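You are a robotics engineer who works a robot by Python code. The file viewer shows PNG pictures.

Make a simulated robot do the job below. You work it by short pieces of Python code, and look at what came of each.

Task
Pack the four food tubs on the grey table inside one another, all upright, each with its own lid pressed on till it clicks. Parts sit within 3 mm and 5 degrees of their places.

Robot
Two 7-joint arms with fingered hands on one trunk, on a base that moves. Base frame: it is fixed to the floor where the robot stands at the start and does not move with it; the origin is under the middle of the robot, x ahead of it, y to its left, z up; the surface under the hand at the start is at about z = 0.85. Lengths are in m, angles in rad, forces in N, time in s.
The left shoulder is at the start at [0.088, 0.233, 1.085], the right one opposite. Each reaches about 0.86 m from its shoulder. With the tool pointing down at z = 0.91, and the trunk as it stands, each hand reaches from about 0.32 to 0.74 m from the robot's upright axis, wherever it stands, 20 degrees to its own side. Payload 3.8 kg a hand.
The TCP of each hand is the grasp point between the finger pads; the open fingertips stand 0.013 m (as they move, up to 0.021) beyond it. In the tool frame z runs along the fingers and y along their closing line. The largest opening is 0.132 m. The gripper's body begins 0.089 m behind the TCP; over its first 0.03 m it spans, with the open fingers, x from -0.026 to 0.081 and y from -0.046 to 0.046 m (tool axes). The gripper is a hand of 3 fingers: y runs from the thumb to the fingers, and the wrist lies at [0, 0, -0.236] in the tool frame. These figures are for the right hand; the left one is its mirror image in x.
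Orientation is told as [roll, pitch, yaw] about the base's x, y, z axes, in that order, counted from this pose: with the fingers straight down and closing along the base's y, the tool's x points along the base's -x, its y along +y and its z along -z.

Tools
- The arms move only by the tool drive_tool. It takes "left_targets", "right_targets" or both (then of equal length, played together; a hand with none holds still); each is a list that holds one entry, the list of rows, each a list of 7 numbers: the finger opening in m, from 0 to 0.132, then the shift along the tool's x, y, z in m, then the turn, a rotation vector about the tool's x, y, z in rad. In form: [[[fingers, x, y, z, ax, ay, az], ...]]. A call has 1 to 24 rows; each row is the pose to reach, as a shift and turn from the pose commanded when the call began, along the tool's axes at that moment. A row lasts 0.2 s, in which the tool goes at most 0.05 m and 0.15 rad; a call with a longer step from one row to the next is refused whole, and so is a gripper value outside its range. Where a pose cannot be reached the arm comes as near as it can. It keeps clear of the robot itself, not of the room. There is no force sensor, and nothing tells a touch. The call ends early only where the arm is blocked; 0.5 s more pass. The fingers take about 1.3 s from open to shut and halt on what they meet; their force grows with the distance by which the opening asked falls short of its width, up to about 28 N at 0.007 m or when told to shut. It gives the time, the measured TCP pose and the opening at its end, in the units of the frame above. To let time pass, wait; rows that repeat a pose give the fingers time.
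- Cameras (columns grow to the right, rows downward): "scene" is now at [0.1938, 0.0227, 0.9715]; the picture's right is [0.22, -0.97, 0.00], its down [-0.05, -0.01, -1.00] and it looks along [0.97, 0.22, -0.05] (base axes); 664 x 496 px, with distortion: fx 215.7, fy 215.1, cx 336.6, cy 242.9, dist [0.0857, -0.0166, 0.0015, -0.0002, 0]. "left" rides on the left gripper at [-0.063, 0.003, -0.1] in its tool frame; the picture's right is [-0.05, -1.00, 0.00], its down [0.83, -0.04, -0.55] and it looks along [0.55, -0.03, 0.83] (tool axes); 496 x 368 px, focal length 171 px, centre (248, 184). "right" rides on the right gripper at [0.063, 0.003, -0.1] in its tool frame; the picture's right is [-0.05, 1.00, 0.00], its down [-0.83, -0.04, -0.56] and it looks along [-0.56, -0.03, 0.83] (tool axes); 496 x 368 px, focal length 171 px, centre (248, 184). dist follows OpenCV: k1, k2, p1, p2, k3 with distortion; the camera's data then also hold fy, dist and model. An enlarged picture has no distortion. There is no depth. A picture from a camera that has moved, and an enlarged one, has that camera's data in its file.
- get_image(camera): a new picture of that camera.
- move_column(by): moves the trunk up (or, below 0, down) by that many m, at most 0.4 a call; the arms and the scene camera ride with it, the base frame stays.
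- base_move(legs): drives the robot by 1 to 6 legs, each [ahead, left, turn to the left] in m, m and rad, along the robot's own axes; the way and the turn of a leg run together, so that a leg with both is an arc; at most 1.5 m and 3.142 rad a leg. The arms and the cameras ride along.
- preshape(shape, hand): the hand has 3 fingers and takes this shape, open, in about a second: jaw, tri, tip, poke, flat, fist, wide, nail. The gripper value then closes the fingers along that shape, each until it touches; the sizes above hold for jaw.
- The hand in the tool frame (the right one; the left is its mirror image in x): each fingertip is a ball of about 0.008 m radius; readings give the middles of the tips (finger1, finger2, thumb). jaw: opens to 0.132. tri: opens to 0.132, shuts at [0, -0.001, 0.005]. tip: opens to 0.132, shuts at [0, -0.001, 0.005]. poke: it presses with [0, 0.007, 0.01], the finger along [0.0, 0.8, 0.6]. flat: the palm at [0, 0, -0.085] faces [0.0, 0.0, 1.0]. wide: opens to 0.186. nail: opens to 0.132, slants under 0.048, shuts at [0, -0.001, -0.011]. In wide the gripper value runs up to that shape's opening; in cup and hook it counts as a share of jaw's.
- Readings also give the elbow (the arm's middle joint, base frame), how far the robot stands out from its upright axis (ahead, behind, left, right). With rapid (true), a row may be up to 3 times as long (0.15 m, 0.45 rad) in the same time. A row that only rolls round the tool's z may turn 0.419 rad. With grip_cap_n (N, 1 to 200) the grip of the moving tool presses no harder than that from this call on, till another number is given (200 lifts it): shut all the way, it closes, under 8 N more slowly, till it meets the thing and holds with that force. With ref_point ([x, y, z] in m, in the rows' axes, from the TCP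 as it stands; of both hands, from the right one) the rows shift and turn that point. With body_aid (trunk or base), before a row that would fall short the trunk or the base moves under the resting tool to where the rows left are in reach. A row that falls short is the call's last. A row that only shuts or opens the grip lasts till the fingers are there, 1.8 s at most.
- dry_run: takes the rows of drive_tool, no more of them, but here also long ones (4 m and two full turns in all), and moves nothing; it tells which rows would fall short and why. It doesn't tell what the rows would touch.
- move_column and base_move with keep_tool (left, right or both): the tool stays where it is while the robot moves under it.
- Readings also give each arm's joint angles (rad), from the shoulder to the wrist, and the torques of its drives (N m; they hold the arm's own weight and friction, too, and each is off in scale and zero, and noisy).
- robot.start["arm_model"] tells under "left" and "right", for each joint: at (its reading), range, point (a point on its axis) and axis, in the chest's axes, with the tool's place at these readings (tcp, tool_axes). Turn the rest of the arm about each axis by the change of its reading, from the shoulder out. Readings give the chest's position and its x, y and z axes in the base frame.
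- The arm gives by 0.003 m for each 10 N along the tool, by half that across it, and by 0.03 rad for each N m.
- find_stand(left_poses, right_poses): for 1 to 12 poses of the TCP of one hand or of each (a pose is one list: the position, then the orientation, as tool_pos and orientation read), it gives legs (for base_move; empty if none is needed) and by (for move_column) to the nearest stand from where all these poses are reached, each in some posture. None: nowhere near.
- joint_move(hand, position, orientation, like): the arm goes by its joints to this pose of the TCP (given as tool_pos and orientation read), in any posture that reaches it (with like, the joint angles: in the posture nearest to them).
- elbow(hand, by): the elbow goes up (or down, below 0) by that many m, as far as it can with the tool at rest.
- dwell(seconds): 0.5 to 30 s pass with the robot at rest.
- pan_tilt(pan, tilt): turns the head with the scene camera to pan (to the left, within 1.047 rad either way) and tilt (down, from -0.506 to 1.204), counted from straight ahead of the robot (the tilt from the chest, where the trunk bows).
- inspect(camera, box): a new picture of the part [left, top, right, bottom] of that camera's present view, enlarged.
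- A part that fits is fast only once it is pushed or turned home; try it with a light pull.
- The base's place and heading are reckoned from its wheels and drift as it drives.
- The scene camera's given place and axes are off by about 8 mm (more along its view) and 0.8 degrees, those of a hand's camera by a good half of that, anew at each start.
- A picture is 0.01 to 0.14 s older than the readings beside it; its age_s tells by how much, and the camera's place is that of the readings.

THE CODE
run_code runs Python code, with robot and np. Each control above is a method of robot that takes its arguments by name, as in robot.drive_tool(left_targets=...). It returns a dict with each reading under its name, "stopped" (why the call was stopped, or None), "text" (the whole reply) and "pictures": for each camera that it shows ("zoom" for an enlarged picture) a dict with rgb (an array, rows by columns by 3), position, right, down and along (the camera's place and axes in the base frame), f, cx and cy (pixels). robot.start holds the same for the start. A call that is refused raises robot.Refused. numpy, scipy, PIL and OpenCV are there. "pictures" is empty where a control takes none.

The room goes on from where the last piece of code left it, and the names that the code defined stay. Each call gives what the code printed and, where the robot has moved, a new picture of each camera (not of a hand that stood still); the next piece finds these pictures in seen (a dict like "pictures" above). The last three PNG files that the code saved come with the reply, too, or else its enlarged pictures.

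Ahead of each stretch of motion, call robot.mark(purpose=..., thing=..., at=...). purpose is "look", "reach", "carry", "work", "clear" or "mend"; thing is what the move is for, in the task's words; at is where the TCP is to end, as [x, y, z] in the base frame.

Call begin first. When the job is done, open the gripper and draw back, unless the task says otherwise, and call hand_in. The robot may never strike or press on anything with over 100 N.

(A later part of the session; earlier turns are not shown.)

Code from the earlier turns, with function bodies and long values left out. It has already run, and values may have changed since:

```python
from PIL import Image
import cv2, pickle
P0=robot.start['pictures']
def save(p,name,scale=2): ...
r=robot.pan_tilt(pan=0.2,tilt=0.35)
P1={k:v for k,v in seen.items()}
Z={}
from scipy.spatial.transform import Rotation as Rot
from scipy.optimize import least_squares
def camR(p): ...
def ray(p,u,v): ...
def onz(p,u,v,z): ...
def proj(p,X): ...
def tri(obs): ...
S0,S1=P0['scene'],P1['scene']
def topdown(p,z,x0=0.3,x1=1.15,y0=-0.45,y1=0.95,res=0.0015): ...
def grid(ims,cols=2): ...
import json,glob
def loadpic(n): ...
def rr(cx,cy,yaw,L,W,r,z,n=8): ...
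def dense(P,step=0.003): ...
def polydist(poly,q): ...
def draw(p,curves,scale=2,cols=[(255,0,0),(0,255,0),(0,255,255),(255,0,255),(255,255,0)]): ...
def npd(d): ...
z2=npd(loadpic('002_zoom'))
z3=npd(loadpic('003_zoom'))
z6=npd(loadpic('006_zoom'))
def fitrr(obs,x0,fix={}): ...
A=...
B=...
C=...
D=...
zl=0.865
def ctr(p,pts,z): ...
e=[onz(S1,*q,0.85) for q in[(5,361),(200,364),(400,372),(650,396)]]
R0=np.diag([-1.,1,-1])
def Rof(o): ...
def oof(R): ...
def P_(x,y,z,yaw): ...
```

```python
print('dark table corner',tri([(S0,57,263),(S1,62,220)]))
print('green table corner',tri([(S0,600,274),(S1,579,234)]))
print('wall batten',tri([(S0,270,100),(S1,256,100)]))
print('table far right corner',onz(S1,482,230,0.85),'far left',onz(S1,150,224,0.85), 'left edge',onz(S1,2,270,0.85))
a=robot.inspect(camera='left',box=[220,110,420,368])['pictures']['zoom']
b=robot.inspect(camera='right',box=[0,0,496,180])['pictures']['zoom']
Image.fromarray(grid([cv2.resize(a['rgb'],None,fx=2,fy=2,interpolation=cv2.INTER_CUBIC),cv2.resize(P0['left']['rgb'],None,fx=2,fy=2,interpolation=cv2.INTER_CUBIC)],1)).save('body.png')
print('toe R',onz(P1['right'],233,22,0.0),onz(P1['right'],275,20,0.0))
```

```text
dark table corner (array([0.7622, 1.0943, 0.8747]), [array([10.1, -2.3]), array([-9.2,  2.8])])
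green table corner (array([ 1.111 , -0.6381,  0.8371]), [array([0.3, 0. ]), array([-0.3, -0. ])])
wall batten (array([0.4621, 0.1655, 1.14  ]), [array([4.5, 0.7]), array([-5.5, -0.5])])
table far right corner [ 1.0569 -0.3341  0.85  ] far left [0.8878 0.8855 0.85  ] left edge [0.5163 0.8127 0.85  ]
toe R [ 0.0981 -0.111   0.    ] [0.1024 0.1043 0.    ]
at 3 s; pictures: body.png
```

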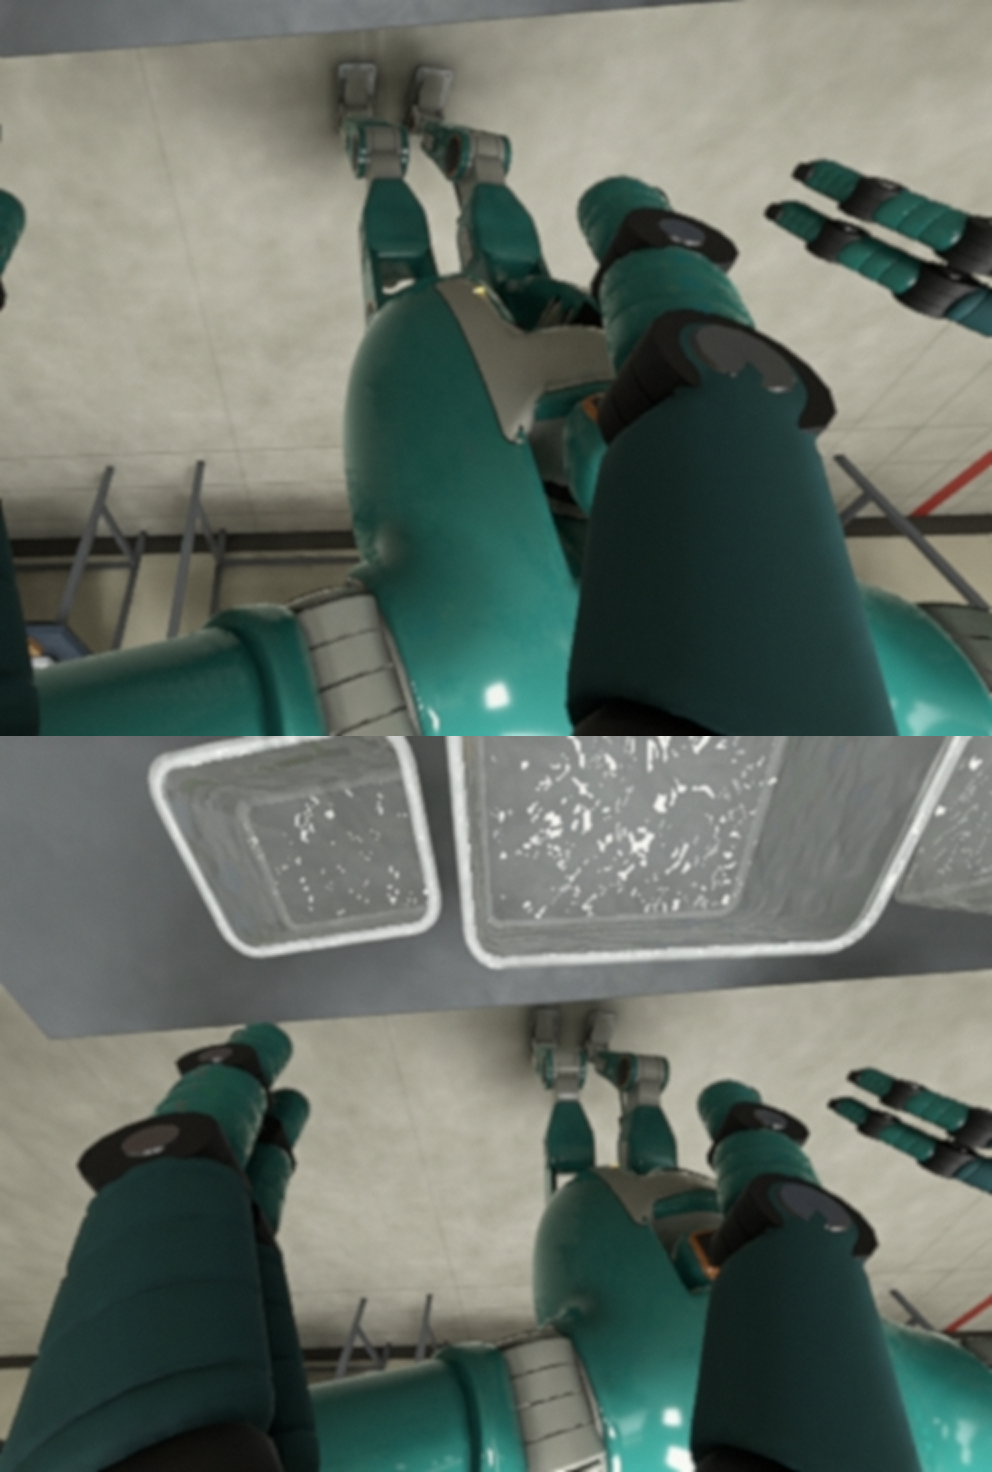

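```python
def inchest(p,cp,ca):
    ca=np.array(ca); q=dict(p); q['position']=ca@(np.array(p['position'])-cp)
    for k in('right','down','along'): q[k]=ca@np.array(p[k])
    return q
c0=(np.array([0.0393,0.0003,1.075]),np.array([[0.8929,0,-0.4503],[0,1,0],[0.4503,0,0.8929]]))
c1=(np.array([-0.0163,-0.0003,1.183]),np.array([[0.9913,0,-0.1313],[0,1,0],[0.1313,0,0.9913]]))
q0=inchest(P0['left'],*c0); q1=inchest(a,*c1)
for n,u0,u1 in [('panel tip',(320.5,243),(257.5,220)),('panel low',(299,217),(218.5,140.5)),('orange',(352,252),(296,203)),('dimple',(290,286),(190,277)),('recess',(328,233),(268,197))]:
    X,e=tri([(q0,*u0),(q1,*u1)]); print(n,X,e,'base top',c1[0]+c1[1].T@X,'base start',c0[0]+c0[1].T@X)
# rays grazing the belly and knees
for nm,p,uv in [('belly top',a,(225,138)),('belly start',P0['left'],(305,215)),('knee',a,(190,62)),('knee0',P0['left'],(283,157))]:
    print(nm,[onz(p,*uv,z) for z in (0.95,0.85,0.75,0.45)])
AM=robot.start['arm_model']
def fk(side,q):
    m=AM[side]; T=np.eye(4); pts=[]
    for i in range(7):
        ax=np.array(m['axis'][i]); ax=ax/np.linalg.norm(ax); pt=np.array(m['point'][i]); R=Rot.from_rotvec(ax*(q[i]-m['at'][i])).as_matrix()
        pts.append((T@np.r_[pt,1])[:3]); M=np.eye(4); M[:3,:3]=R; M[:3,3]=pt-R@pt; T=T@M
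    return (T@np.r_[m['tcp'],1])[:3], T[:3,:3]@np.array(m['tool_axes']).T, np.array(pts)
p,R,pts=fk('right',r['right_joint angles']); print(c1[0]+c1[1].T@p, r['right_tool_pos'], c1[1].T@R)
```

```text
panel tip [ 0.1566  0.0885 -0.0807] [array([0., 0.]), array([0., 0.])] base top [0.1284 0.0882 1.0825] base start [0.1428 0.0888 0.9324]
panel low [ 0.1458  0.0731 -0.3179] [array([-2.5,  0. ]), array([3.9, 0.3])] base top [0.0865 0.0728 0.8488] base start [0.0263 0.0734 0.7255]
orange [ 0.0772 -0.0674 -0.1919] [array([-1.1,  0.1]), array([1.8, 0.2])] base top [ 0.035  -0.0677  0.9826] base start [ 0.0218 -0.0671  0.8688]
dimple [ 0.0771  0.1818 -0.0352] [array([-5.3, -0.7]), array([7.5, 1.9])] base top [0.0555 0.1815 1.138 ] base start [0.0923 0.1821 1.0089]
recess [ 0.1667  0.054  -0.1194] [array([-0.8,  0.1]), array([1.4, 0.1])] base top [0.1332 0.0537 1.0428] base start [0.1344 0.0543 0.8934]
belly top [array([0.1822, 0.1166, 0.95  ]), array([0.097, 0.069, 0.85 ]), array([0.0118, 0.0214, 0.75  ]), array([-0.2437, -0.1214,  0.45  ])]
belly start [array([0.2498, 0.1578, 0.95  ]), array([0.1557, 0.1069, 0.85  ]), array([0.0615, 0.056 , 0.75  ]), array([-0.2211, -0.0968,  0.45  ])]
knee [array([0.3336, 0.2074, 0.95  ]), array([0.2913, 0.1855, 0.85  ]), array([0.249 , 0.1636, 0.75  ]), array([0.122, 0.098, 0.45 ])]
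knee0 [array([0.3724, 0.2226, 0.95  ]), array([0.3276, 0.1977, 0.85  ]), array([0.2827, 0.1729, 0.75  ]), array([0.1482, 0.0983, 0.45  ])]
[ 0.3689 -0.0447  1.0929] [0.3702, -0.045, 1.0917] [[-0.9999  0.0015  0.0022]
 [ 0.0014  1.     -0.0045]
 [-0.0022 -0.0045 -0.9999]]
at 3 s; pictures: none, as the robot has not moved
```

```python
last=r
def pose(side,rd=None):
    rd=rd or last; return np.array(rd[side+'_tool_pos'],float),Rof(rd[side+'_orientation'])
def Rz(a): return Rot.from_euler('z',a).as_matrix()
def row(p0,Rc,g,p,R): return [float(g)]+list(map(float,Rc.T@(np.array(p)-p0)))+list(map(float,Rot.from_matrix(Rc.T@R).as_rotvec()))
TH=np.radians(7.95)
def stand(u,v,phi): return np.array([0.408+u*np.cos(TH)-v*np.sin(TH),u*np.sin(TH)+v*np.cos(TH),TH+np.radians(phi)])
def virt(st,p,yaw):
    q=Rz(-st[2])@(np.array(p)-[st[0],st[1],0])+[0.0024,-0.0034,0]; return q,yaw-st[2]
def dry(side,st,seq):
    p0,Rc=pose(side); rows=[]
    for p,yaw in seq:
        q,y=virt(st,p,yaw); rows.append(row(p0,Rc,0.04,q,Rz(y)@R0))
    return robot.dry_run(**{side+'_targets':[rows]})
seqL=lambda o:[([0.55,0.65,1.05],1.71+o),([0.628,0.66,0.875],1.71+o),([0.628,0.66,0.96],1.71+o),([0.83,0.69,0.96],1.88+o),([0.83,0.69,0.90],1.88+o),([0.83,0.69,1.0],1.88+o),([0.485,0.41,1.01],1.75+o),([0.485,0.41,0.915],1.75+o)]
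for st in [(-0.17,0.40,-20),(-0.17,0.45,-25)]:
  for o in (0,-np.pi):
    d=dry('left',stand(*st),seqL(o)); print(st,o,d['text'])
print(d.keys())
```

```text
(-0.17, 0.4, -20) 0 every row is in reach
left fingertips at the last pose, as now bent (base frame): [[0.216, 0.077, 0.911], [0.225, 0.055, 0.911], [0.358, 0.123, 0.912]]
(-0.17, 0.4, -20) -3.141592653589793 every row is in reach
left fingertips at the last pose, as now bent (base frame): [[0.362, 0.111, 0.911], [0.353, 0.133, 0.911], [0.22, 0.065, 0.912]]
(-0.17, 0.45, -25) 0 every row is in reach
left fingertips at the last pose, as now bent (base frame): [[0.229, 0.05, 0.911], [0.24, 0.029, 0.911], [0.367, 0.108, 0.912]]
(-0.17, 0.45, -25) -3.141592653589793 every row is in reach
left fingertips at the last pose, as now bent (base frame): [[0.372, 0.097, 0.911], [0.36, 0.118, 0.911], [0.234, 0.039, 0.912]]
dict_keys(['stopped', 'text', 'every row is in reach', 'left fingertips at the last pose, as now bent (base frame)', 'pictures'])
at 3 s; pictures: scene
```

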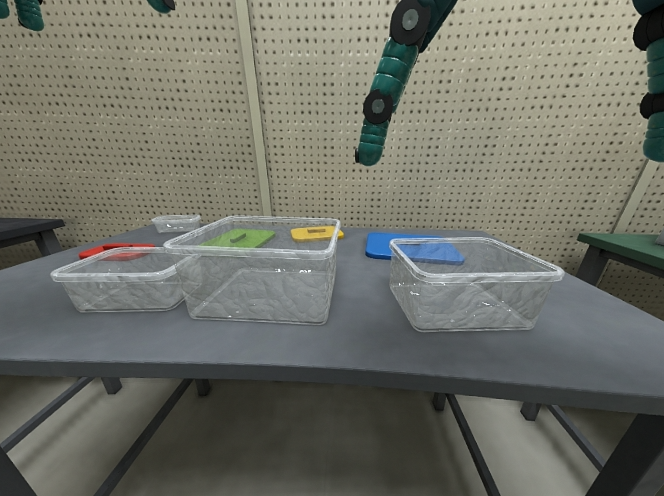

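```python
def short(d): return d['text'].split('\nleft fing')[0].split('\nright fing')[0].replace('\n',' | ')[:420]
for st in [(-0.19,0.40,-20),(-0.21,0.40,-20),(-0.19,0.40,-10),(-0.17,0.40,-10),(-0.19,0.33,-20)]:
    d=dry('left',stand(*st),seqL(-np.pi)); print(st,short(d))
seqR1=lambda o:[([0.6,0.2,1.1],2.0+o),([0.87,0.222,1.0],2.0+o),([0.87,0.222,0.875],2.0+o),([0.87,0.222,1.0],2.0+o),([0.485,0.41,1.0],1.75+o),([0.485,0.41,0.92],1.75+o),([0.485,0.41,1.09],1.75+o),([0.563,-0.105,1.09],1.84+o),([0.563,-0.105,0.94],1.84+o)]
seqR2=lambda o:[([0.6,0.1,1.1],0.8),([0.75,0.42,1.0],0.0),([0.75,0.42,0.875],0.0),([0.75,0.42,1.02],0.0),([0.563,-0.105,1.02],1.84+o),([0.563,-0.105,0.945],1.84+o),([0.563,-0.105,1.11],1.84+o),([0.535,0.2,1.11],1.69+o),([0.535,0.2,0.96],1.69+o),([0.535,0.2,1.05],1.69+o),([0.81,-0.06,1.0],1.6+o),([0.81,-0.06,0.875],1.6+o)]
for st in [(-0.19,0.38,20),(-0.19,0.30,20)]:
  for o in (0,-np.pi):
    for sq in (seqR1,seqR2):
      try: d=dry('right',stand(*st),sq(o)); print(st,round(o),short(d))
      except Exception as ex: print(st,o,ex)
```

```text
(-0.19, 0.4, -20) every row is in reach
(-0.21, 0.4, -20) every row is in reach
(-0.19, 0.4, -10) left hand would fall short: row 4, 5, 6, 8 (row 4: the arm is stretched; short by 0.016 m and 0.017 rad; the last pose is in reach with the trunk moved by -0.05 m; with body_aid the robot looks for a place from which the rows are in reach)
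(-0.17, 0.4, -10) every row is in reach
(-0.19, 0.33, -20) every row is in reach
(-0.19, 0.38, 20) 0 right hand would fall short: row 9 (row 9: joint 7 at its end (1 is at the shoulder); short by 0.066 m and 0.0 rad; another posture of the arm reaches the last pose; with body_aid the robot looks for a place from which the rows are in reach)
(-0.19, 0.38, 20) 0 right hand would fall short: row 5, 6, 7 (row 5: joint 2, 7 at its end (1 is at the shoulder); short by 0.016 m and 0.052 rad; another posture of the arm reaches the last pose; with body_aid the robot looks for a place from which the rows are in reach)
(-0.19, 0.38, 20) -3 every row is in reach
(-0.19, 0.38, 20) -3 every row is in reach
(-0.19, 0.3, 20) 0 every row is in reach
(-0.19, 0.3, 20) 0 every row is in reach
(-0.19, 0.3, 20) -3 every row is in reach
(-0.19, 0.3, 20) -3 every row is in reach
at 3 s; pictures: scene
```

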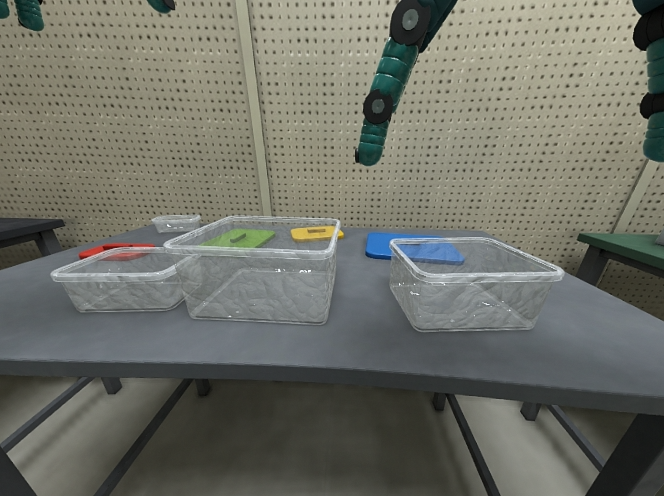

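```python
import time
DB=[]
def snap(cam,box=None,tag='',st=None,shot=None):
    if box is None: p=robot.get_image(camera=cam)['pictures'][cam]
    else: p=robot.inspect(camera=cam,box=[int(b) for b in box])['pictures']['zoom']
    p=dict(p); p['cam']=cam; p['tag']=tag; p['st']=STAND if st is None else st; p['shot']=SHOT; p['id']=len(DB); DB.append(p); return p
STAND=0; SHOT=1
for k,p in Z.items():
    p=dict(p); p.update(cam='scene',tag=k,st=0,shot=1,id=len(DB)); DB.append(p)
for k,p in (('z2',z2),('z3',z3),('z6',z6),('S0',P0['scene']),('R0',P0['right']),('L0',P0['left'])):
    p=dict(p); p.update(cam={'R0':'right','L0':'left'}.get(k,'scene'),tag=k,st=0,shot=0,id=len(DB)); DB.append(p)
a=snap('right',[155,155,300,280],'B')
b=snap('right',[295,130,496,290],'A')
c=snap('left',[115,0,255,110],'C')
d=snap('left',[220,0,496,130],'A')
up=lambda p,s=2:cv2.resize(p['rgb'],None,fx=s,fy=s,interpolation=cv2.INTER_CUBIC)
Image.fromarray(grid([up(a),up(b),up(c),up(d)])).save('g1.png')
```

```text
at 3 s; pictures: g1.png
```

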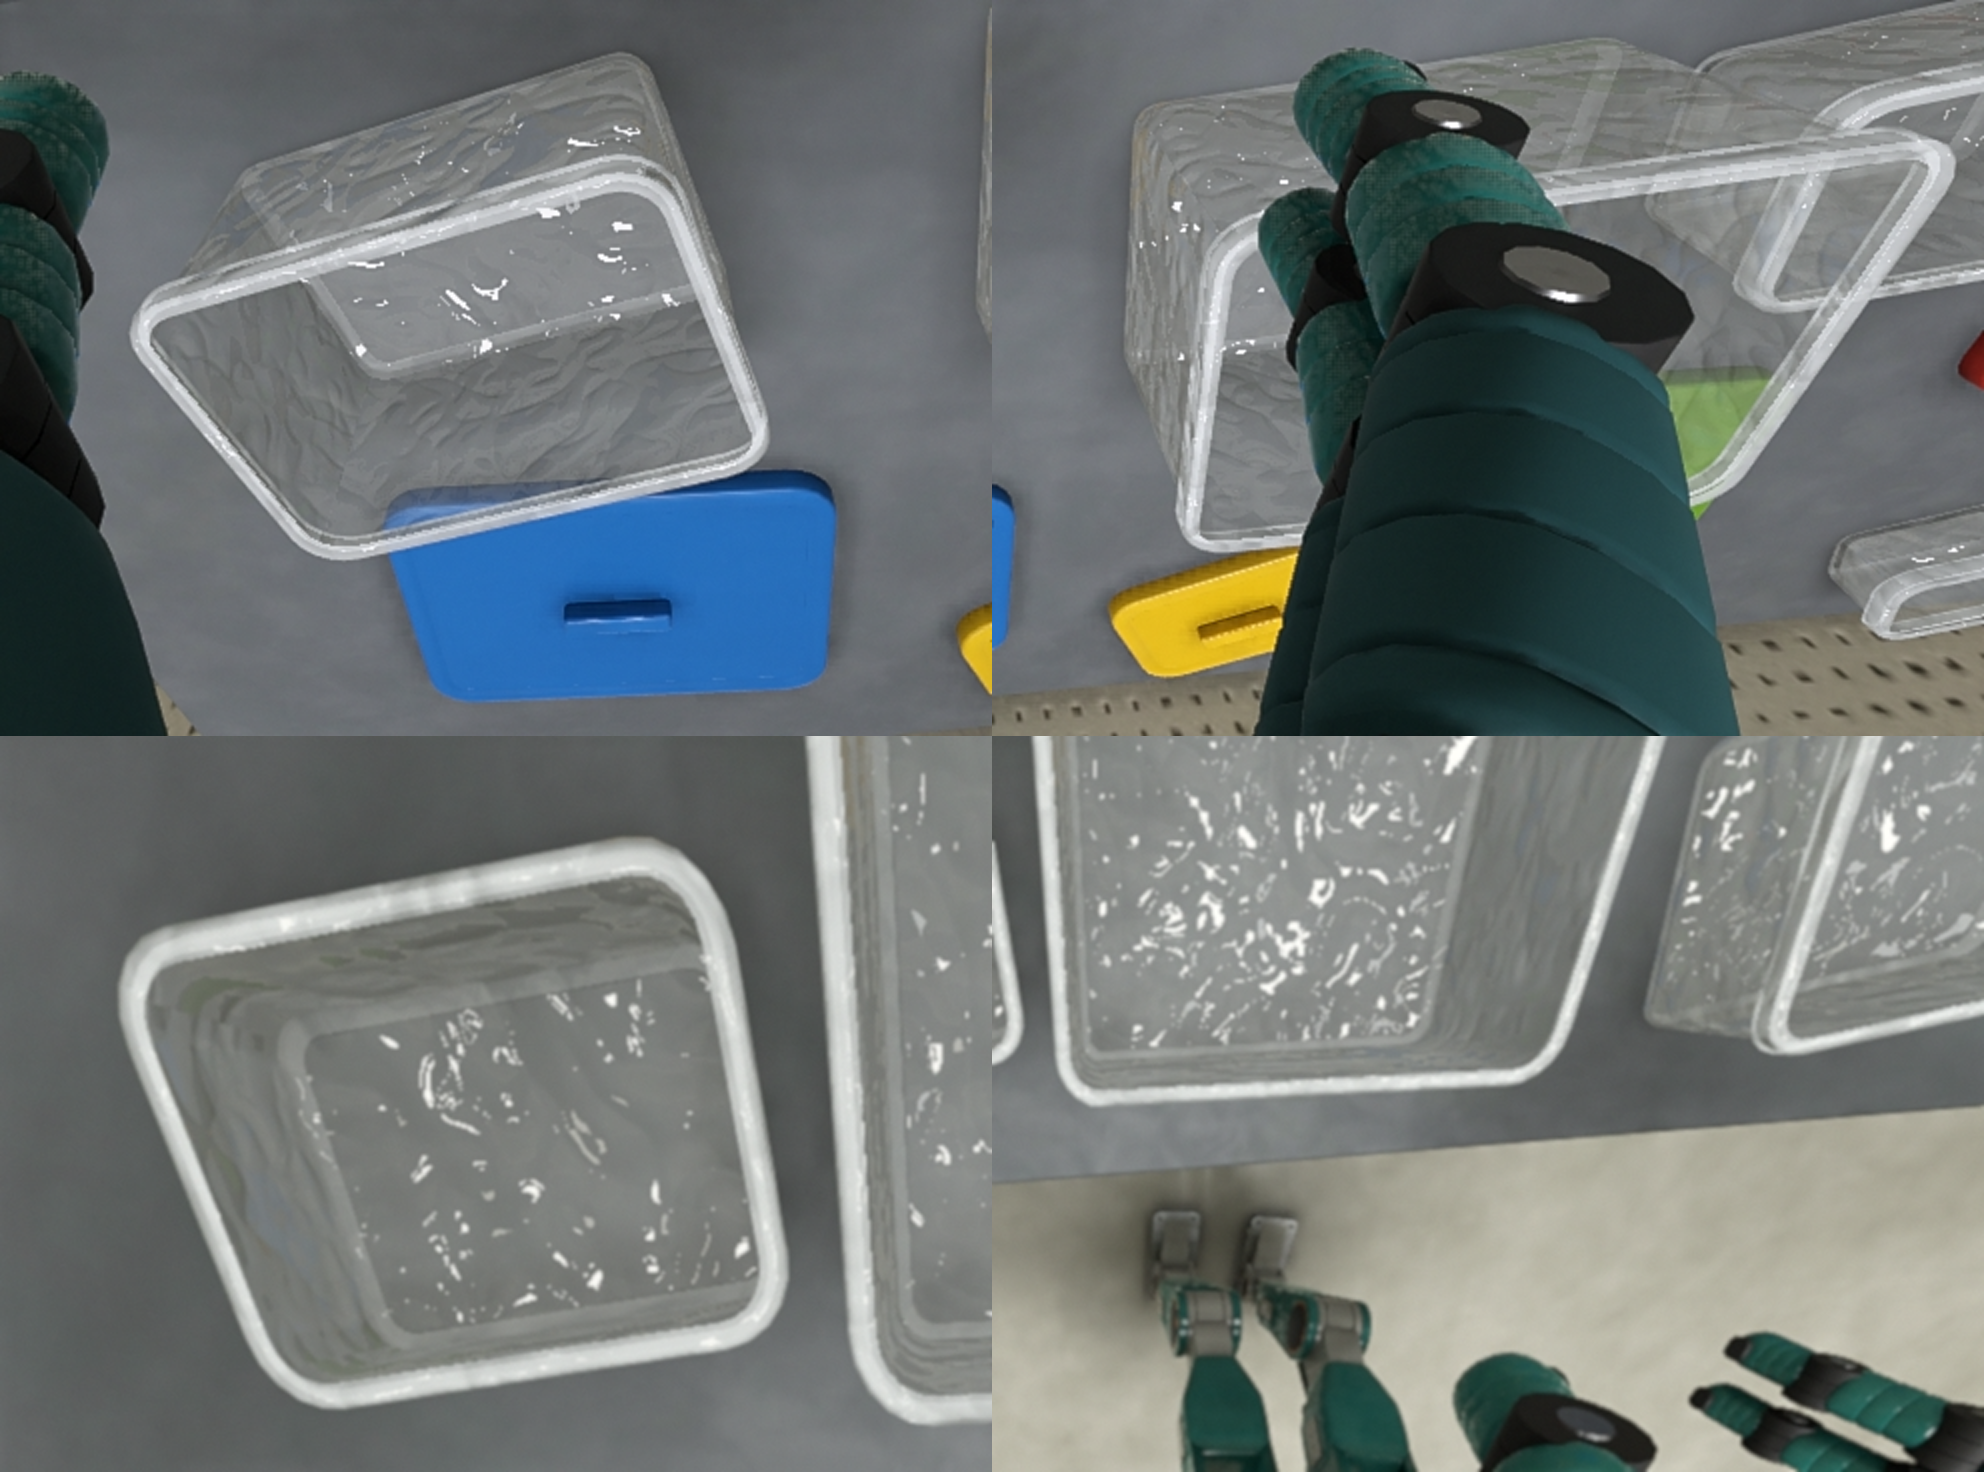

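```python
print({k:(v if k!='rgb' else v.shape) for k,v in a.items()})
HI=[]
SZ={'scene':(664,496),'left':(496,368),'right':(496,368)}
def hires(cam,k=3,box=None,tag=''):
    W,H=SZ[cam]; l,t,r_,b_=box or (0,0,W,H)
    tw,th=W/k,H/k; nx=max(1,int(np.ceil((r_-l)/tw-1e-6))); ny=max(1,int(np.ceil((b_-t)/th-1e-6)))
    if cam=='scene': nx=max(1,int(np.ceil((r_-l)/(tw*0.85)))); ny=max(1,int(np.ceil((b_-t)/(th*0.85))))
    xs=np.linspace(l,r_-tw,nx) if nx>1 else [np.clip((l+r_-tw)/2,0,W-tw)]; ys=np.linspace(t,b_-th,ny) if ny>1 else [np.clip((t+b_-th)/2,0,H-th)]
    T=[]
    for y in ys:
        for x in xs:
            bx=[max(0,int(x)-2),max(0,int(y)-2),min(W,int(x+tw)+3),min(H,int(y+th)+3)]
            T.append(robot.inspect(camera=cam,box=bx)['pictures']['zoom'])
    F=float(np.median([q['f'] for q in T]))
    x0=min(-q['cx']/q['f'] for q in T); x1=max((q['rgb'].shape[1]-q['cx'])/q['f'] for q in T)
    y0=min(-q['cy']/q['f'] for q in T); y1=max((q['rgb'].shape[0]-q['cy'])/q['f'] for q in T)
    w,h=int((x1-x0)*F),int((y1-y0)*F); cx,cy=-x0*F-0.5,-y0*F-0.5
    acc=np.zeros((h,w,3),np.float32); ws=np.zeros((h,w),np.float32)
    for q in T:
        s=F/q['f']; M=np.array([[s,0,cx-s*(q['cx']-0.5)],[0,s,cy-s*(q['cy']-0.5)]]); hh,ww=q['rgb'].shape[:2]
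        wt=np.minimum(np.minimum(np.arange(hh),np.arange(hh)[::-1])[:,None],np.minimum(np.arange(ww),np.arange(ww)[::-1])[None]).astype(np.float32)**2+1e-3
        wi=cv2.warpAffine(wt,M,(w,h)); acc+=cv2.warpAffine(q['rgb'].astype(np.float32),M,(w,h),flags=cv2.INTER_CUBIC,borderMode=cv2.BORDER_REPLICATE)*wi[...,None]; ws+=wi
    p={k_:np.array(T[0][k_]) for k_ in('position','right','down','along')}
    p.update(rgb=np.clip(acc/np.maximum(ws,1e-6)[...,None],0,255).astype(np.uint8),f=F,cx=cx,cy=cy,cam=cam,tag=tag,st=STAND,id=len(HI),inst=dict(INST),rd=last)
    HI.append(p); return p
INST=dict(A='A0',B='B0',C='C0',D='D0',blue='blue0',green='green0',yellow='yellow0',red='red0',table='table0')
hs=hires('scene',3,(0,170,664,420)); hr=hires('right',3,(0,60,496,340)); hl=hires('left',3,(0,0,496,150))
for p in HI: print(p['rgb'].shape,p['f'],p['position'])
Image.fromarray(hs['rgb']).save('g1.png'); Image.fromarray(hr['rgb']).save('g2.png'); Image.fromarray(hl['rgb']).save('g3.png')
```

```text
{'position': array([ 0.3059, -0.0412,  1.1923]), 'right': array([ 0.0543,  0.9985, -0.0032]), 'down': array([ 0.8296, -0.0433,  0.5567]), 'along': array([ 0.5557, -0.0329, -0.8307]), 'f': 502.2, 'cx': 308.4, 'cy': 85.4, 'age_s': 0.02, 'rgb': (368, 496, 3), 'cam': 'right', 'tag': 'B', 'st': 0, 'shot': 1, 'id': 14}
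(746, 1888, 3) 654.65 [0.2091 0.0205 1.0781]
(819, 1426, 3) 490.5 [ 0.3059 -0.0412  1.1923]
(443, 1436, 3) 494.1 [0.4831 0.2847 1.3033]
at 3 s; pictures: g1.png, g2.png, g3.png
```

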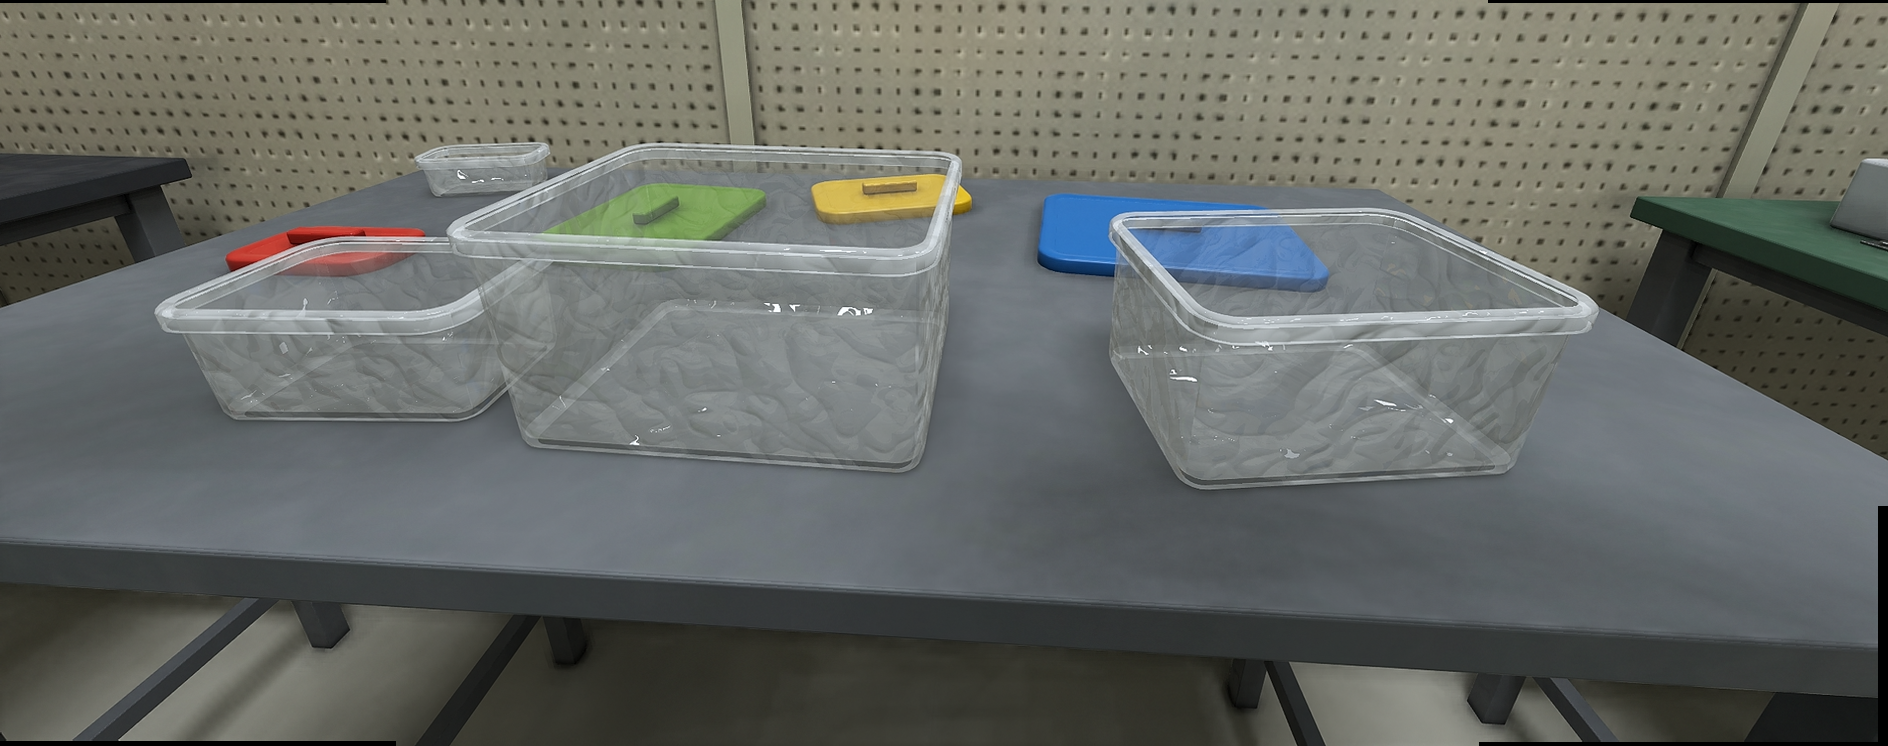

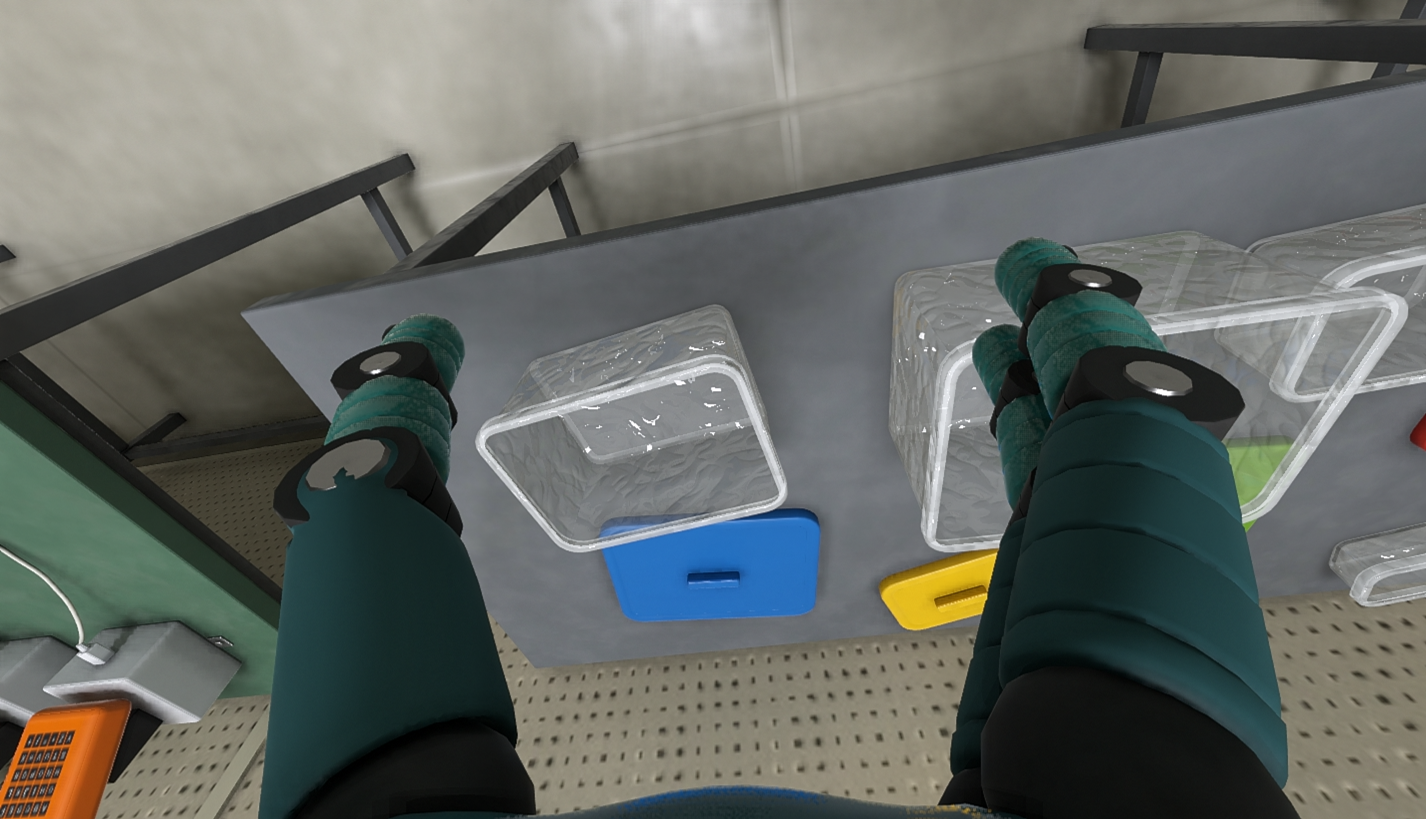

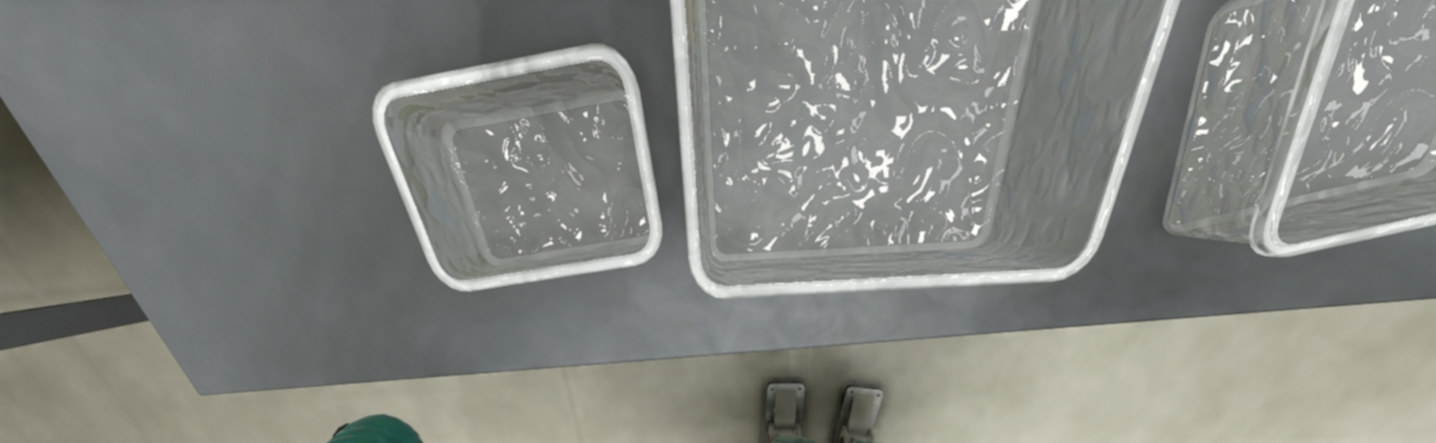

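```python
a=robot.inspect(camera='scene',box=[505,245,580,301])['pictures']['zoom']
b=robot.inspect(camera='scene',box=[295,225,370,281])['pictures']['zoom']
c=robot.inspect(camera='scene',box=[355,220,430,276])['pictures']['zoom']
d=robot.inspect(camera='right',box=[205,225,290,288])['pictures']['zoom']
Image.fromarray(grid([a['rgb'],b['rgb'],c['rgb'],cv2.resize(d['rgb'],(664,493))])).save('g1.png')
```

```text
at 3 s; pictures: g1.png
```

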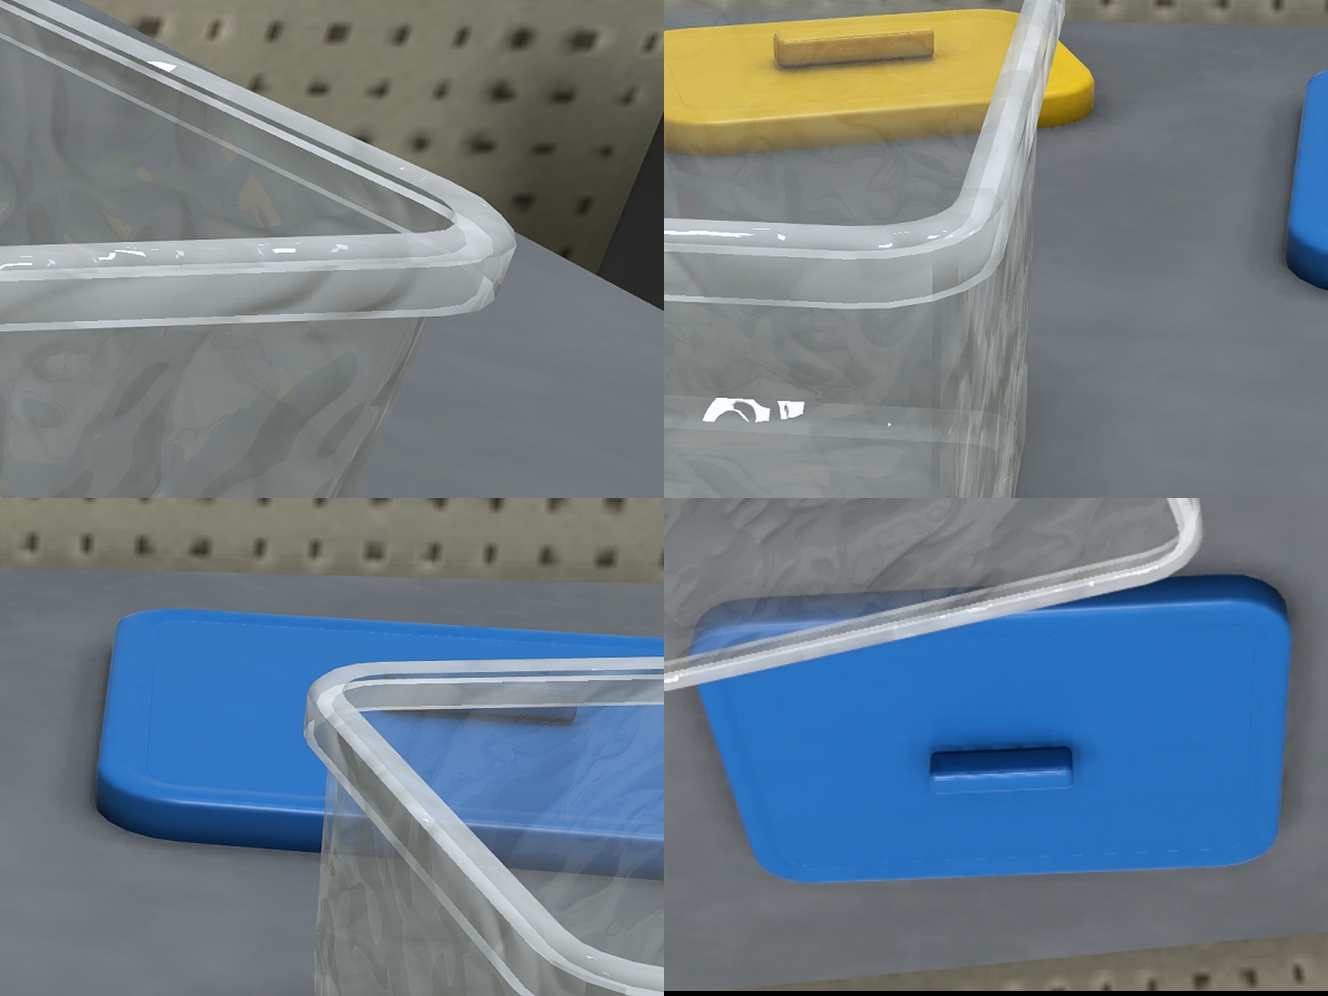

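```python
src=r'''
from scipy.ndimage import map_coordinates, gaussian_filter1d
import scipy.sparse as sp
TUBS=['A','B','C','D']; LIDS=['blue','green','yellow','red']
HUE=dict(blue=106,green=44,yellow=22,red=1)
def setp(n,v,s,prior=None):
    v=np.atleast_1d(np.array(v,float)); PAR[n]=v.copy(); PRI[n]=(v.copy() if prior is None else np.atleast_1d(np.array(prior,float)),np.broadcast_to(np.array(s,float),v.shape).copy())
def rv(v): return Rot.from_rotvec(v).as_matrix()
def truecam(p,PAR):
    R=camR(p).T; U,_,Vt=np.linalg.svd(R); R=U@Vt; o=np.array(p['position'])
    m=PAR['cam_'+p['cam']]+PAR.get('pic%d'%p['id'],0)
    o=o+R@m[:3]; R=R@rv(m[3:])
    s=PAR.get('st%d'%p['st'])
    if s is not None:
        c=STC[p['st']]; Q=rv([0,0,s[2]]); o=c+Q@(o-c)+[s[0],s[1],0]; R=Q@R
    return o,R
def cp(p):
    o,R=truecam(p,PAR); q=dict(p); q.update(position=o,right=R[:,0],down=R[:,1],along=R[:,2]); return q
def samples(L,W,r,step=0.004):
    S=[]
    for k in range(4):
        ln=(W if k%2==0 else L)-2*r; n=max(3,int(ln/step)); a=k*np.pi/2
        for t in (np.arange(n)+.5)/n*2-1: S.append([np.cos(a)-t*np.sin(a),np.sin(a)+t*np.cos(a),np.cos(a),np.sin(a)])
        if r>0.005:
            for b in (np.arange(6)+.5)/6*np.pi/2: S.append([np.cos(a)-np.sin(a),np.sin(a)+np.cos(a),np.cos(a+b),np.sin(a+b)])
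    return np.array(S)
def objpose(inst,PAR):
    v=PAR[inst]; return np.array([v[0],v[1],PAR['zt'][0]+v[3]]),rv([0,0,v[2]])@rv([v[4],v[5],0])
def edgepts(ob,inst,kind,S,o,PAR):
    c,R=objpose(inst,PAR); L,W,r,h=PAR['d'+ob]; t,fh=PAR['rim']; b=0; top=True
    if kind=='out': z=h; b=0.0005
    elif kind=='in': z=h; L,W,r=L-2*t,W-2*t,r-t
    elif kind=='lip': z=h-fh
    elif kind=='base': i,r=PAR['b'+ob]; L,W=L-2*i,W-2*i; z=0
    elif kind=='ltop': z=PAR['lid'][0]; b=PAR['lid'][1]
    elif kind=='lbot': z=0; b=PAR['lid'][2]; top=False
    elif kind=='ttop': z=0
    elif kind=='tbot': z=-h
    X=np.stack([S[:,0]*(L/2-r)+(r-b)*S[:,2],S[:,1]*(W/2-r)+(r-b)*S[:,3],np.full(len(S),z-b if top else z+b)],1)
    N=np.c_[S[:,2:4],np.zeros(len(S))]; d=R.T@(o-c)-X; nd=(d*N).sum(1)
    if b:
        m=N*d[:,2:3]-np.outer(nd,[0,0,1]); X=X+b*m/np.linalg.norm(m,axis=1,keepdims=True)
    return X@R.T+c,N@R.T,nd/np.linalg.norm(d,axis=1)
def prj(p,o,R,X):
    c=(X-o)@R; return np.stack([p['f']*c[:,0]/c[:,2]+p['cx'],p['f']*c[:,1]/c[:,2]+p['cy']],1),c[:,2]
def chans(p):
    if 'ch' in p: return p['ch']
    im=cv2.GaussianBlur(p['rgb'],(0,0),0.8); hsv=cv2.cvtColor(im,cv2.COLOR_RGB2HSV).astype(np.float32); f=im.astype(np.float32)
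    H,S,V=hsv[...,0],hsv[...,1],hsv[...,2]; ch={}; ch['g']=f.min(2)
    ch['blue']=f[...,2]-f[...,0]; ch['green']=f[...,1]-f[...,2]; ch['yellow']=f[...,0]-f[...,2]; ch['red']=f[...,0]-f[...,1]
    bad=((H>70)&(H<99)&(S>70))|(V<42); bad=cv2.morphologyEx(bad.astype(np.uint8),cv2.MORPH_OPEN,np.ones((3,3))); ch['bad']=cv2.dilate(bad,np.ones((7,7))).astype(np.float32)
    for l in LIDS: ch['m'+l]=((np.abs((H-HUE[l]+90)%180-90)<(12 if l!='green' else 16))&(S>75)).astype(np.float32)
    p['ch']=ch; return ch
def assoc(p,ob,rng):
    inst=p['inst'][ob]; o,R=truecam(p,PAR); ch=chans(p); out=[]; Hh,Ww=ch['g'].shape
    L,W,r,h=PAR['d'+ob]; S=samples(L,W,r,0.02 if ob=='table' else 0.005)
    kinds=['out','in','lip','base'] if ob in TUBS else ['ltop','lbot'] if ob in LIDS else ['ttop','tbot']
    for kind in p.get('kinds',{}).get(ob,kinds):
        X,N,nd=edgepts(ob,inst,kind,S,o,PAR); uv,dep=prj(p,o,R,X)
        T=np.cross(objpose(inst,PAR)[1][:,2],N); tg=prj(p,o,R,X+T*1e-4)[0]-uv; n=np.stack([-tg[:,1],tg[:,0]],1); n/=np.linalg.norm(n,axis=1,keepdims=True)+1e-12
        n*=np.sign((n*(prj(p,o,R,X+N*1e-4)[0]-uv)).sum(1))[:,None]
        ok={'out':nd<0.02,'in':nd>0.02,'lip':nd>0.35,'base':nd>0.35,'ltop':nd<=0,'lbot':nd>0,'ttop':nd<=0,'tbot':nd>0}[kind]&(dep>0.02)
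        if ob=='table': ok&=(S[:,3]>0.5)|(S[:,2]>0.5) if p['cam']!='scene' else False
        if kind=='in': n=-n
        Rr=int(np.clip(rng*p['f']/np.median(np.abs(dep)),3,40)); ts=np.arange(-Rr-3,Rr+3.01,0.5)
        ok&=(uv[:,0]>5)&(uv[:,0]<Ww-5)&(uv[:,1]>5)&(uv[:,1]<Hh-5); idx=np.where(ok)[0]
        if not len(idx): continue
        Q=uv[idx,None]+ts[None,:,None]*n[idx,None]; tn=np.stack([n[idx,1],-n[idx,0]],1)[:,None]
        smp=lambda im,Q:map_coordinates(im,[Q[...,1],Q[...,0]],order=1,mode='nearest')
        I=sum(smp(ch[ob] if ob in LIDS else ch['g'],Q+k*tn) for k in(-2,-1,0,1,2))/5; Bd=smp(ch['bad'],Q)
        G=-np.gradient(I,0.5,axis=1)*(-1 if ob=='table' else 1); Gw=G*(1-0.4*(ts/Rr)**2); Gw[:,:6]=0; Gw[:,-6:]=0
        M=smp(ch['m'+ob],Q) if ob in LIDS else None
        keep=[];q=[]
        for k,i in enumerate(idx):
            j=np.argmax(Gw[k])
            if j<7 or j>len(ts)-8: continue
            j=j-1+np.argmax(G[k,j-1:j+2])
            if G[k,j]<(3.0 if kind=='base' else 5.0) or G[k,j]<max(G[k,j-1],G[k,j+1]) or (ob!='table' and Bd[k,j-6:j+7].max()>0.3) or (ob=='table' and Bd[k,j:j+7].max()>0.3): continue
            if M is not None and (M[k,j-6]<0.5 or M[k,j+6]>0.5): continue
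            if kind in('out','in') and I[k,max(0,j-8):j].max()<125: continue
            dj=0.5*(G[k,j-1]-G[k,j+1])/(G[k,j-1]-2*G[k,j]+G[k,j+1]-1e-9)
            keep.append(i); q.append(uv[i]+(ts[j]+0.5*dj)*n[i])
        if len(keep)>=3: out.append(dict(p=p,ob=ob,inst=inst,kind=kind,S=S[keep],n=n[keep],q=np.array(q),sig=np.hypot(0.6*p['f']/490,0.00025*p['f']/dep[keep])*(2 if kind in('base','lip','ttop','tbot') else 1.2)))
    return out
def gres(g,PAR):
    if 'fn' in g: return g['fn'](PAR)
    o,R=truecam(g['p'],PAR); X,_,_=edgepts(g['ob'],g['inst'],g['kind'],g['S'],o,PAR)
    return ((prj(g['p'],o,R,X)[0]-g['q'])*g['n']).sum(1)/g['sig']
def gdeps(g):
    if 'fn' in g: return g['deps']
    p=g['p']; return [n for n in['cam_'+p['cam'],'pic%d'%p['id'],'st%d'%p['st'],g['inst'],'d'+g['ob'],'zt','rim' if g['ob'] in TUBS else 'lid','b'+g['ob']] if n in PAR]
def solve(G,fixed=(),iters=3,c=1.5):
    global COV
    names=sorted({n for g in G for n in gdeps(g) if not any(n.startswith(f) for f in fixed)}); off={};k=0
    for n in names: off[n]=k; k+=len(PAR[n])
    for it in range(iters):
        Hs=np.zeros((k,k)); bs=np.zeros(k)
        for g in G:
            r0=gres(g,PAR); w=1/(1+(r0/c)**2)*min(1,25/len(r0))**0.5 if 'fn' not in g else np.ones(len(r0)); J=[];I=[]
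            for n in gdeps(g):
                if n not in off: continue
                for j in range(len(PAR[n])):
                    if PRI[n][1][j]<2e-6: continue
                    old=PAR[n][j]; PAR[n][j]=old+1e-6; J.append((gres(g,PAR)-r0)/1e-6); PAR[n][j]=old; I.append(off[n]+j)
            if not I: continue
            J=np.array(J).T; Hs[np.ix_(I,I)]+=J.T@(J*w[:,None]); bs[I]-=J.T@(w*r0)
        for n in names:
            m,s=PRI[n]; i=np.arange(len(m))+off[n]; Hs[i,i]+=1/s**2; bs[i]+=(m-PAR[n])/s**2
        D=1/np.sqrt(np.diag(Hs)); Cv=np.linalg.inv(Hs*D[:,None]*D)*D[:,None]*D; dx=Cv@bs
        for n in names: PAR[n]+=dx[off[n]:off[n]+len(PAR[n])]
    COV={n:np.sqrt(np.diag(Cv))[off[n]:off[n]+len(PAR[n])] for n in names}
def groups(pics,rng,obs=None): return [g for p in pics for ob in p['inst'] if p['inst'][ob] and (obs is None or ob in obs) for g in assoc(p,ob,rng)]
def addpic(p):
    if 'pic%d'%p['id'] not in PAR: setp('pic%d'%p['id'],np.zeros(6),[0.0003]*3+[0.0007]*3)
def show(p,G=None,obs=None,crop=None,scale=1):
    im=p['rgb'].copy() if scale==1 else cv2.resize(p['rgb'],None,fx=scale,fy=scale,interpolation=cv2.INTER_CUBIC); o,R=truecam(p,PAR); tp=lambda u:tuple(int(round((x+.5)*scale-.5)) for x in u)
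    for ob,inst in p['inst'].items():
        if not inst or (obs and ob not in obs): continue
        S=samples(*PAR['d'+ob][:3],0.003)
        for kind in (['out','in'] if ob in TUBS else ['ltop','lbot'] if ob in LIDS else ['ttop']):
            X,N,nd=edgepts(ob,inst,kind,S,o,PAR); uv,dep=prj(p,o,R,X); ok=(dep>0.02)&(np.abs(uv).max(1)<9000)&{'ltop':nd<=0,'lbot':nd>0}.get(kind,True)
            for u in uv[ok]: cv2.circle(im,tp(u),1,(255,0,255),-1)
    for g in G or []:
        if g.get('p') is p and 'fn' not in g:
            for u,e in zip(g['q'],gres(g,PAR)): cv2.circle(im,tp(u),2,(0,255,0) if abs(e)<2 else (255,128,0),-1)
    return im if crop is None else im[crop[1]*scale:crop[3]*scale,crop[0]*scale:crop[2]*scale]
def rep(names=None):
    for n in names or [n for n in COV if not n.startswith('pic')]: print('%-9s'%n,np.round(PAR[n],4),'+-',np.round(COV.get(n,0*PAR[n])*1000,1))
'''
open('ba.py','w').write(src); exec(src)
PAR={};PRI={};STC={}
setp('zt',0.85,0.004); setp('rim',[0.0065,0.01],[0.002,0.003]); setp('lid',[0.015,0.003,0.002],[0.003,0.0005,0.0005])
setp('cam_scene',np.zeros(6),[0.005,0.005,0.008,.01,.01,.01]); 
for c_ in('left','right'): setp('cam_'+c_,np.zeros(6),[0.003,0.003,0.005,.006,.006,.006])
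REST=[.05,.05,.2,1e-6,1e-6,1e-6]
for n,(x,y,yaw,L,W,h) in dict(A=(.533,.2,1.685,.224,.185,.122),B=(.563,-.105,1.842,.189,.149,.095),C=(.487,.412,1.753,.152,.114,.070),D=(.829,.697,1.88,.118,.08,.045)).items():
    setp(n+'0',[x,y,yaw,0,0,0],REST); setp('d'+n,[L,W,.021,h],[.02,.02,.004,.01]); setp('b'+n,[.012,.012],[.005,.004])
for n,(x,y,yaw,L,W) in dict(blue=(.811,-.062,1.605,.23,.19),green=(.749,.424,0.0,.195,.155),yellow=(.872,.223,2.0,.16,.12),red=(.627,.667,1.713,.124,.086)).items():
    setp(n+'0',[x,y,yaw,0,0,0],REST); setp('d'+n,[L,W,.023,0],[.02,.02,.004,1e-6])
setp('table0',[.408+.305*np.cos(TH)-.19*np.sin(TH),.305*np.sin(TH)+.19*np.cos(TH),TH+np.pi/2,0,0,0],REST); setp('dtable',[1.2,.61,.001,.03],[.01,.01,1e-6,.005])
for p in HI: addpic(p)
for p,n in zip(HI,('g1','g2','g3')): Image.fromarray(show(p)).save(n+'.png')
```

```text
at 3 s; pictures: g1.png, g2.png, g3.png
```

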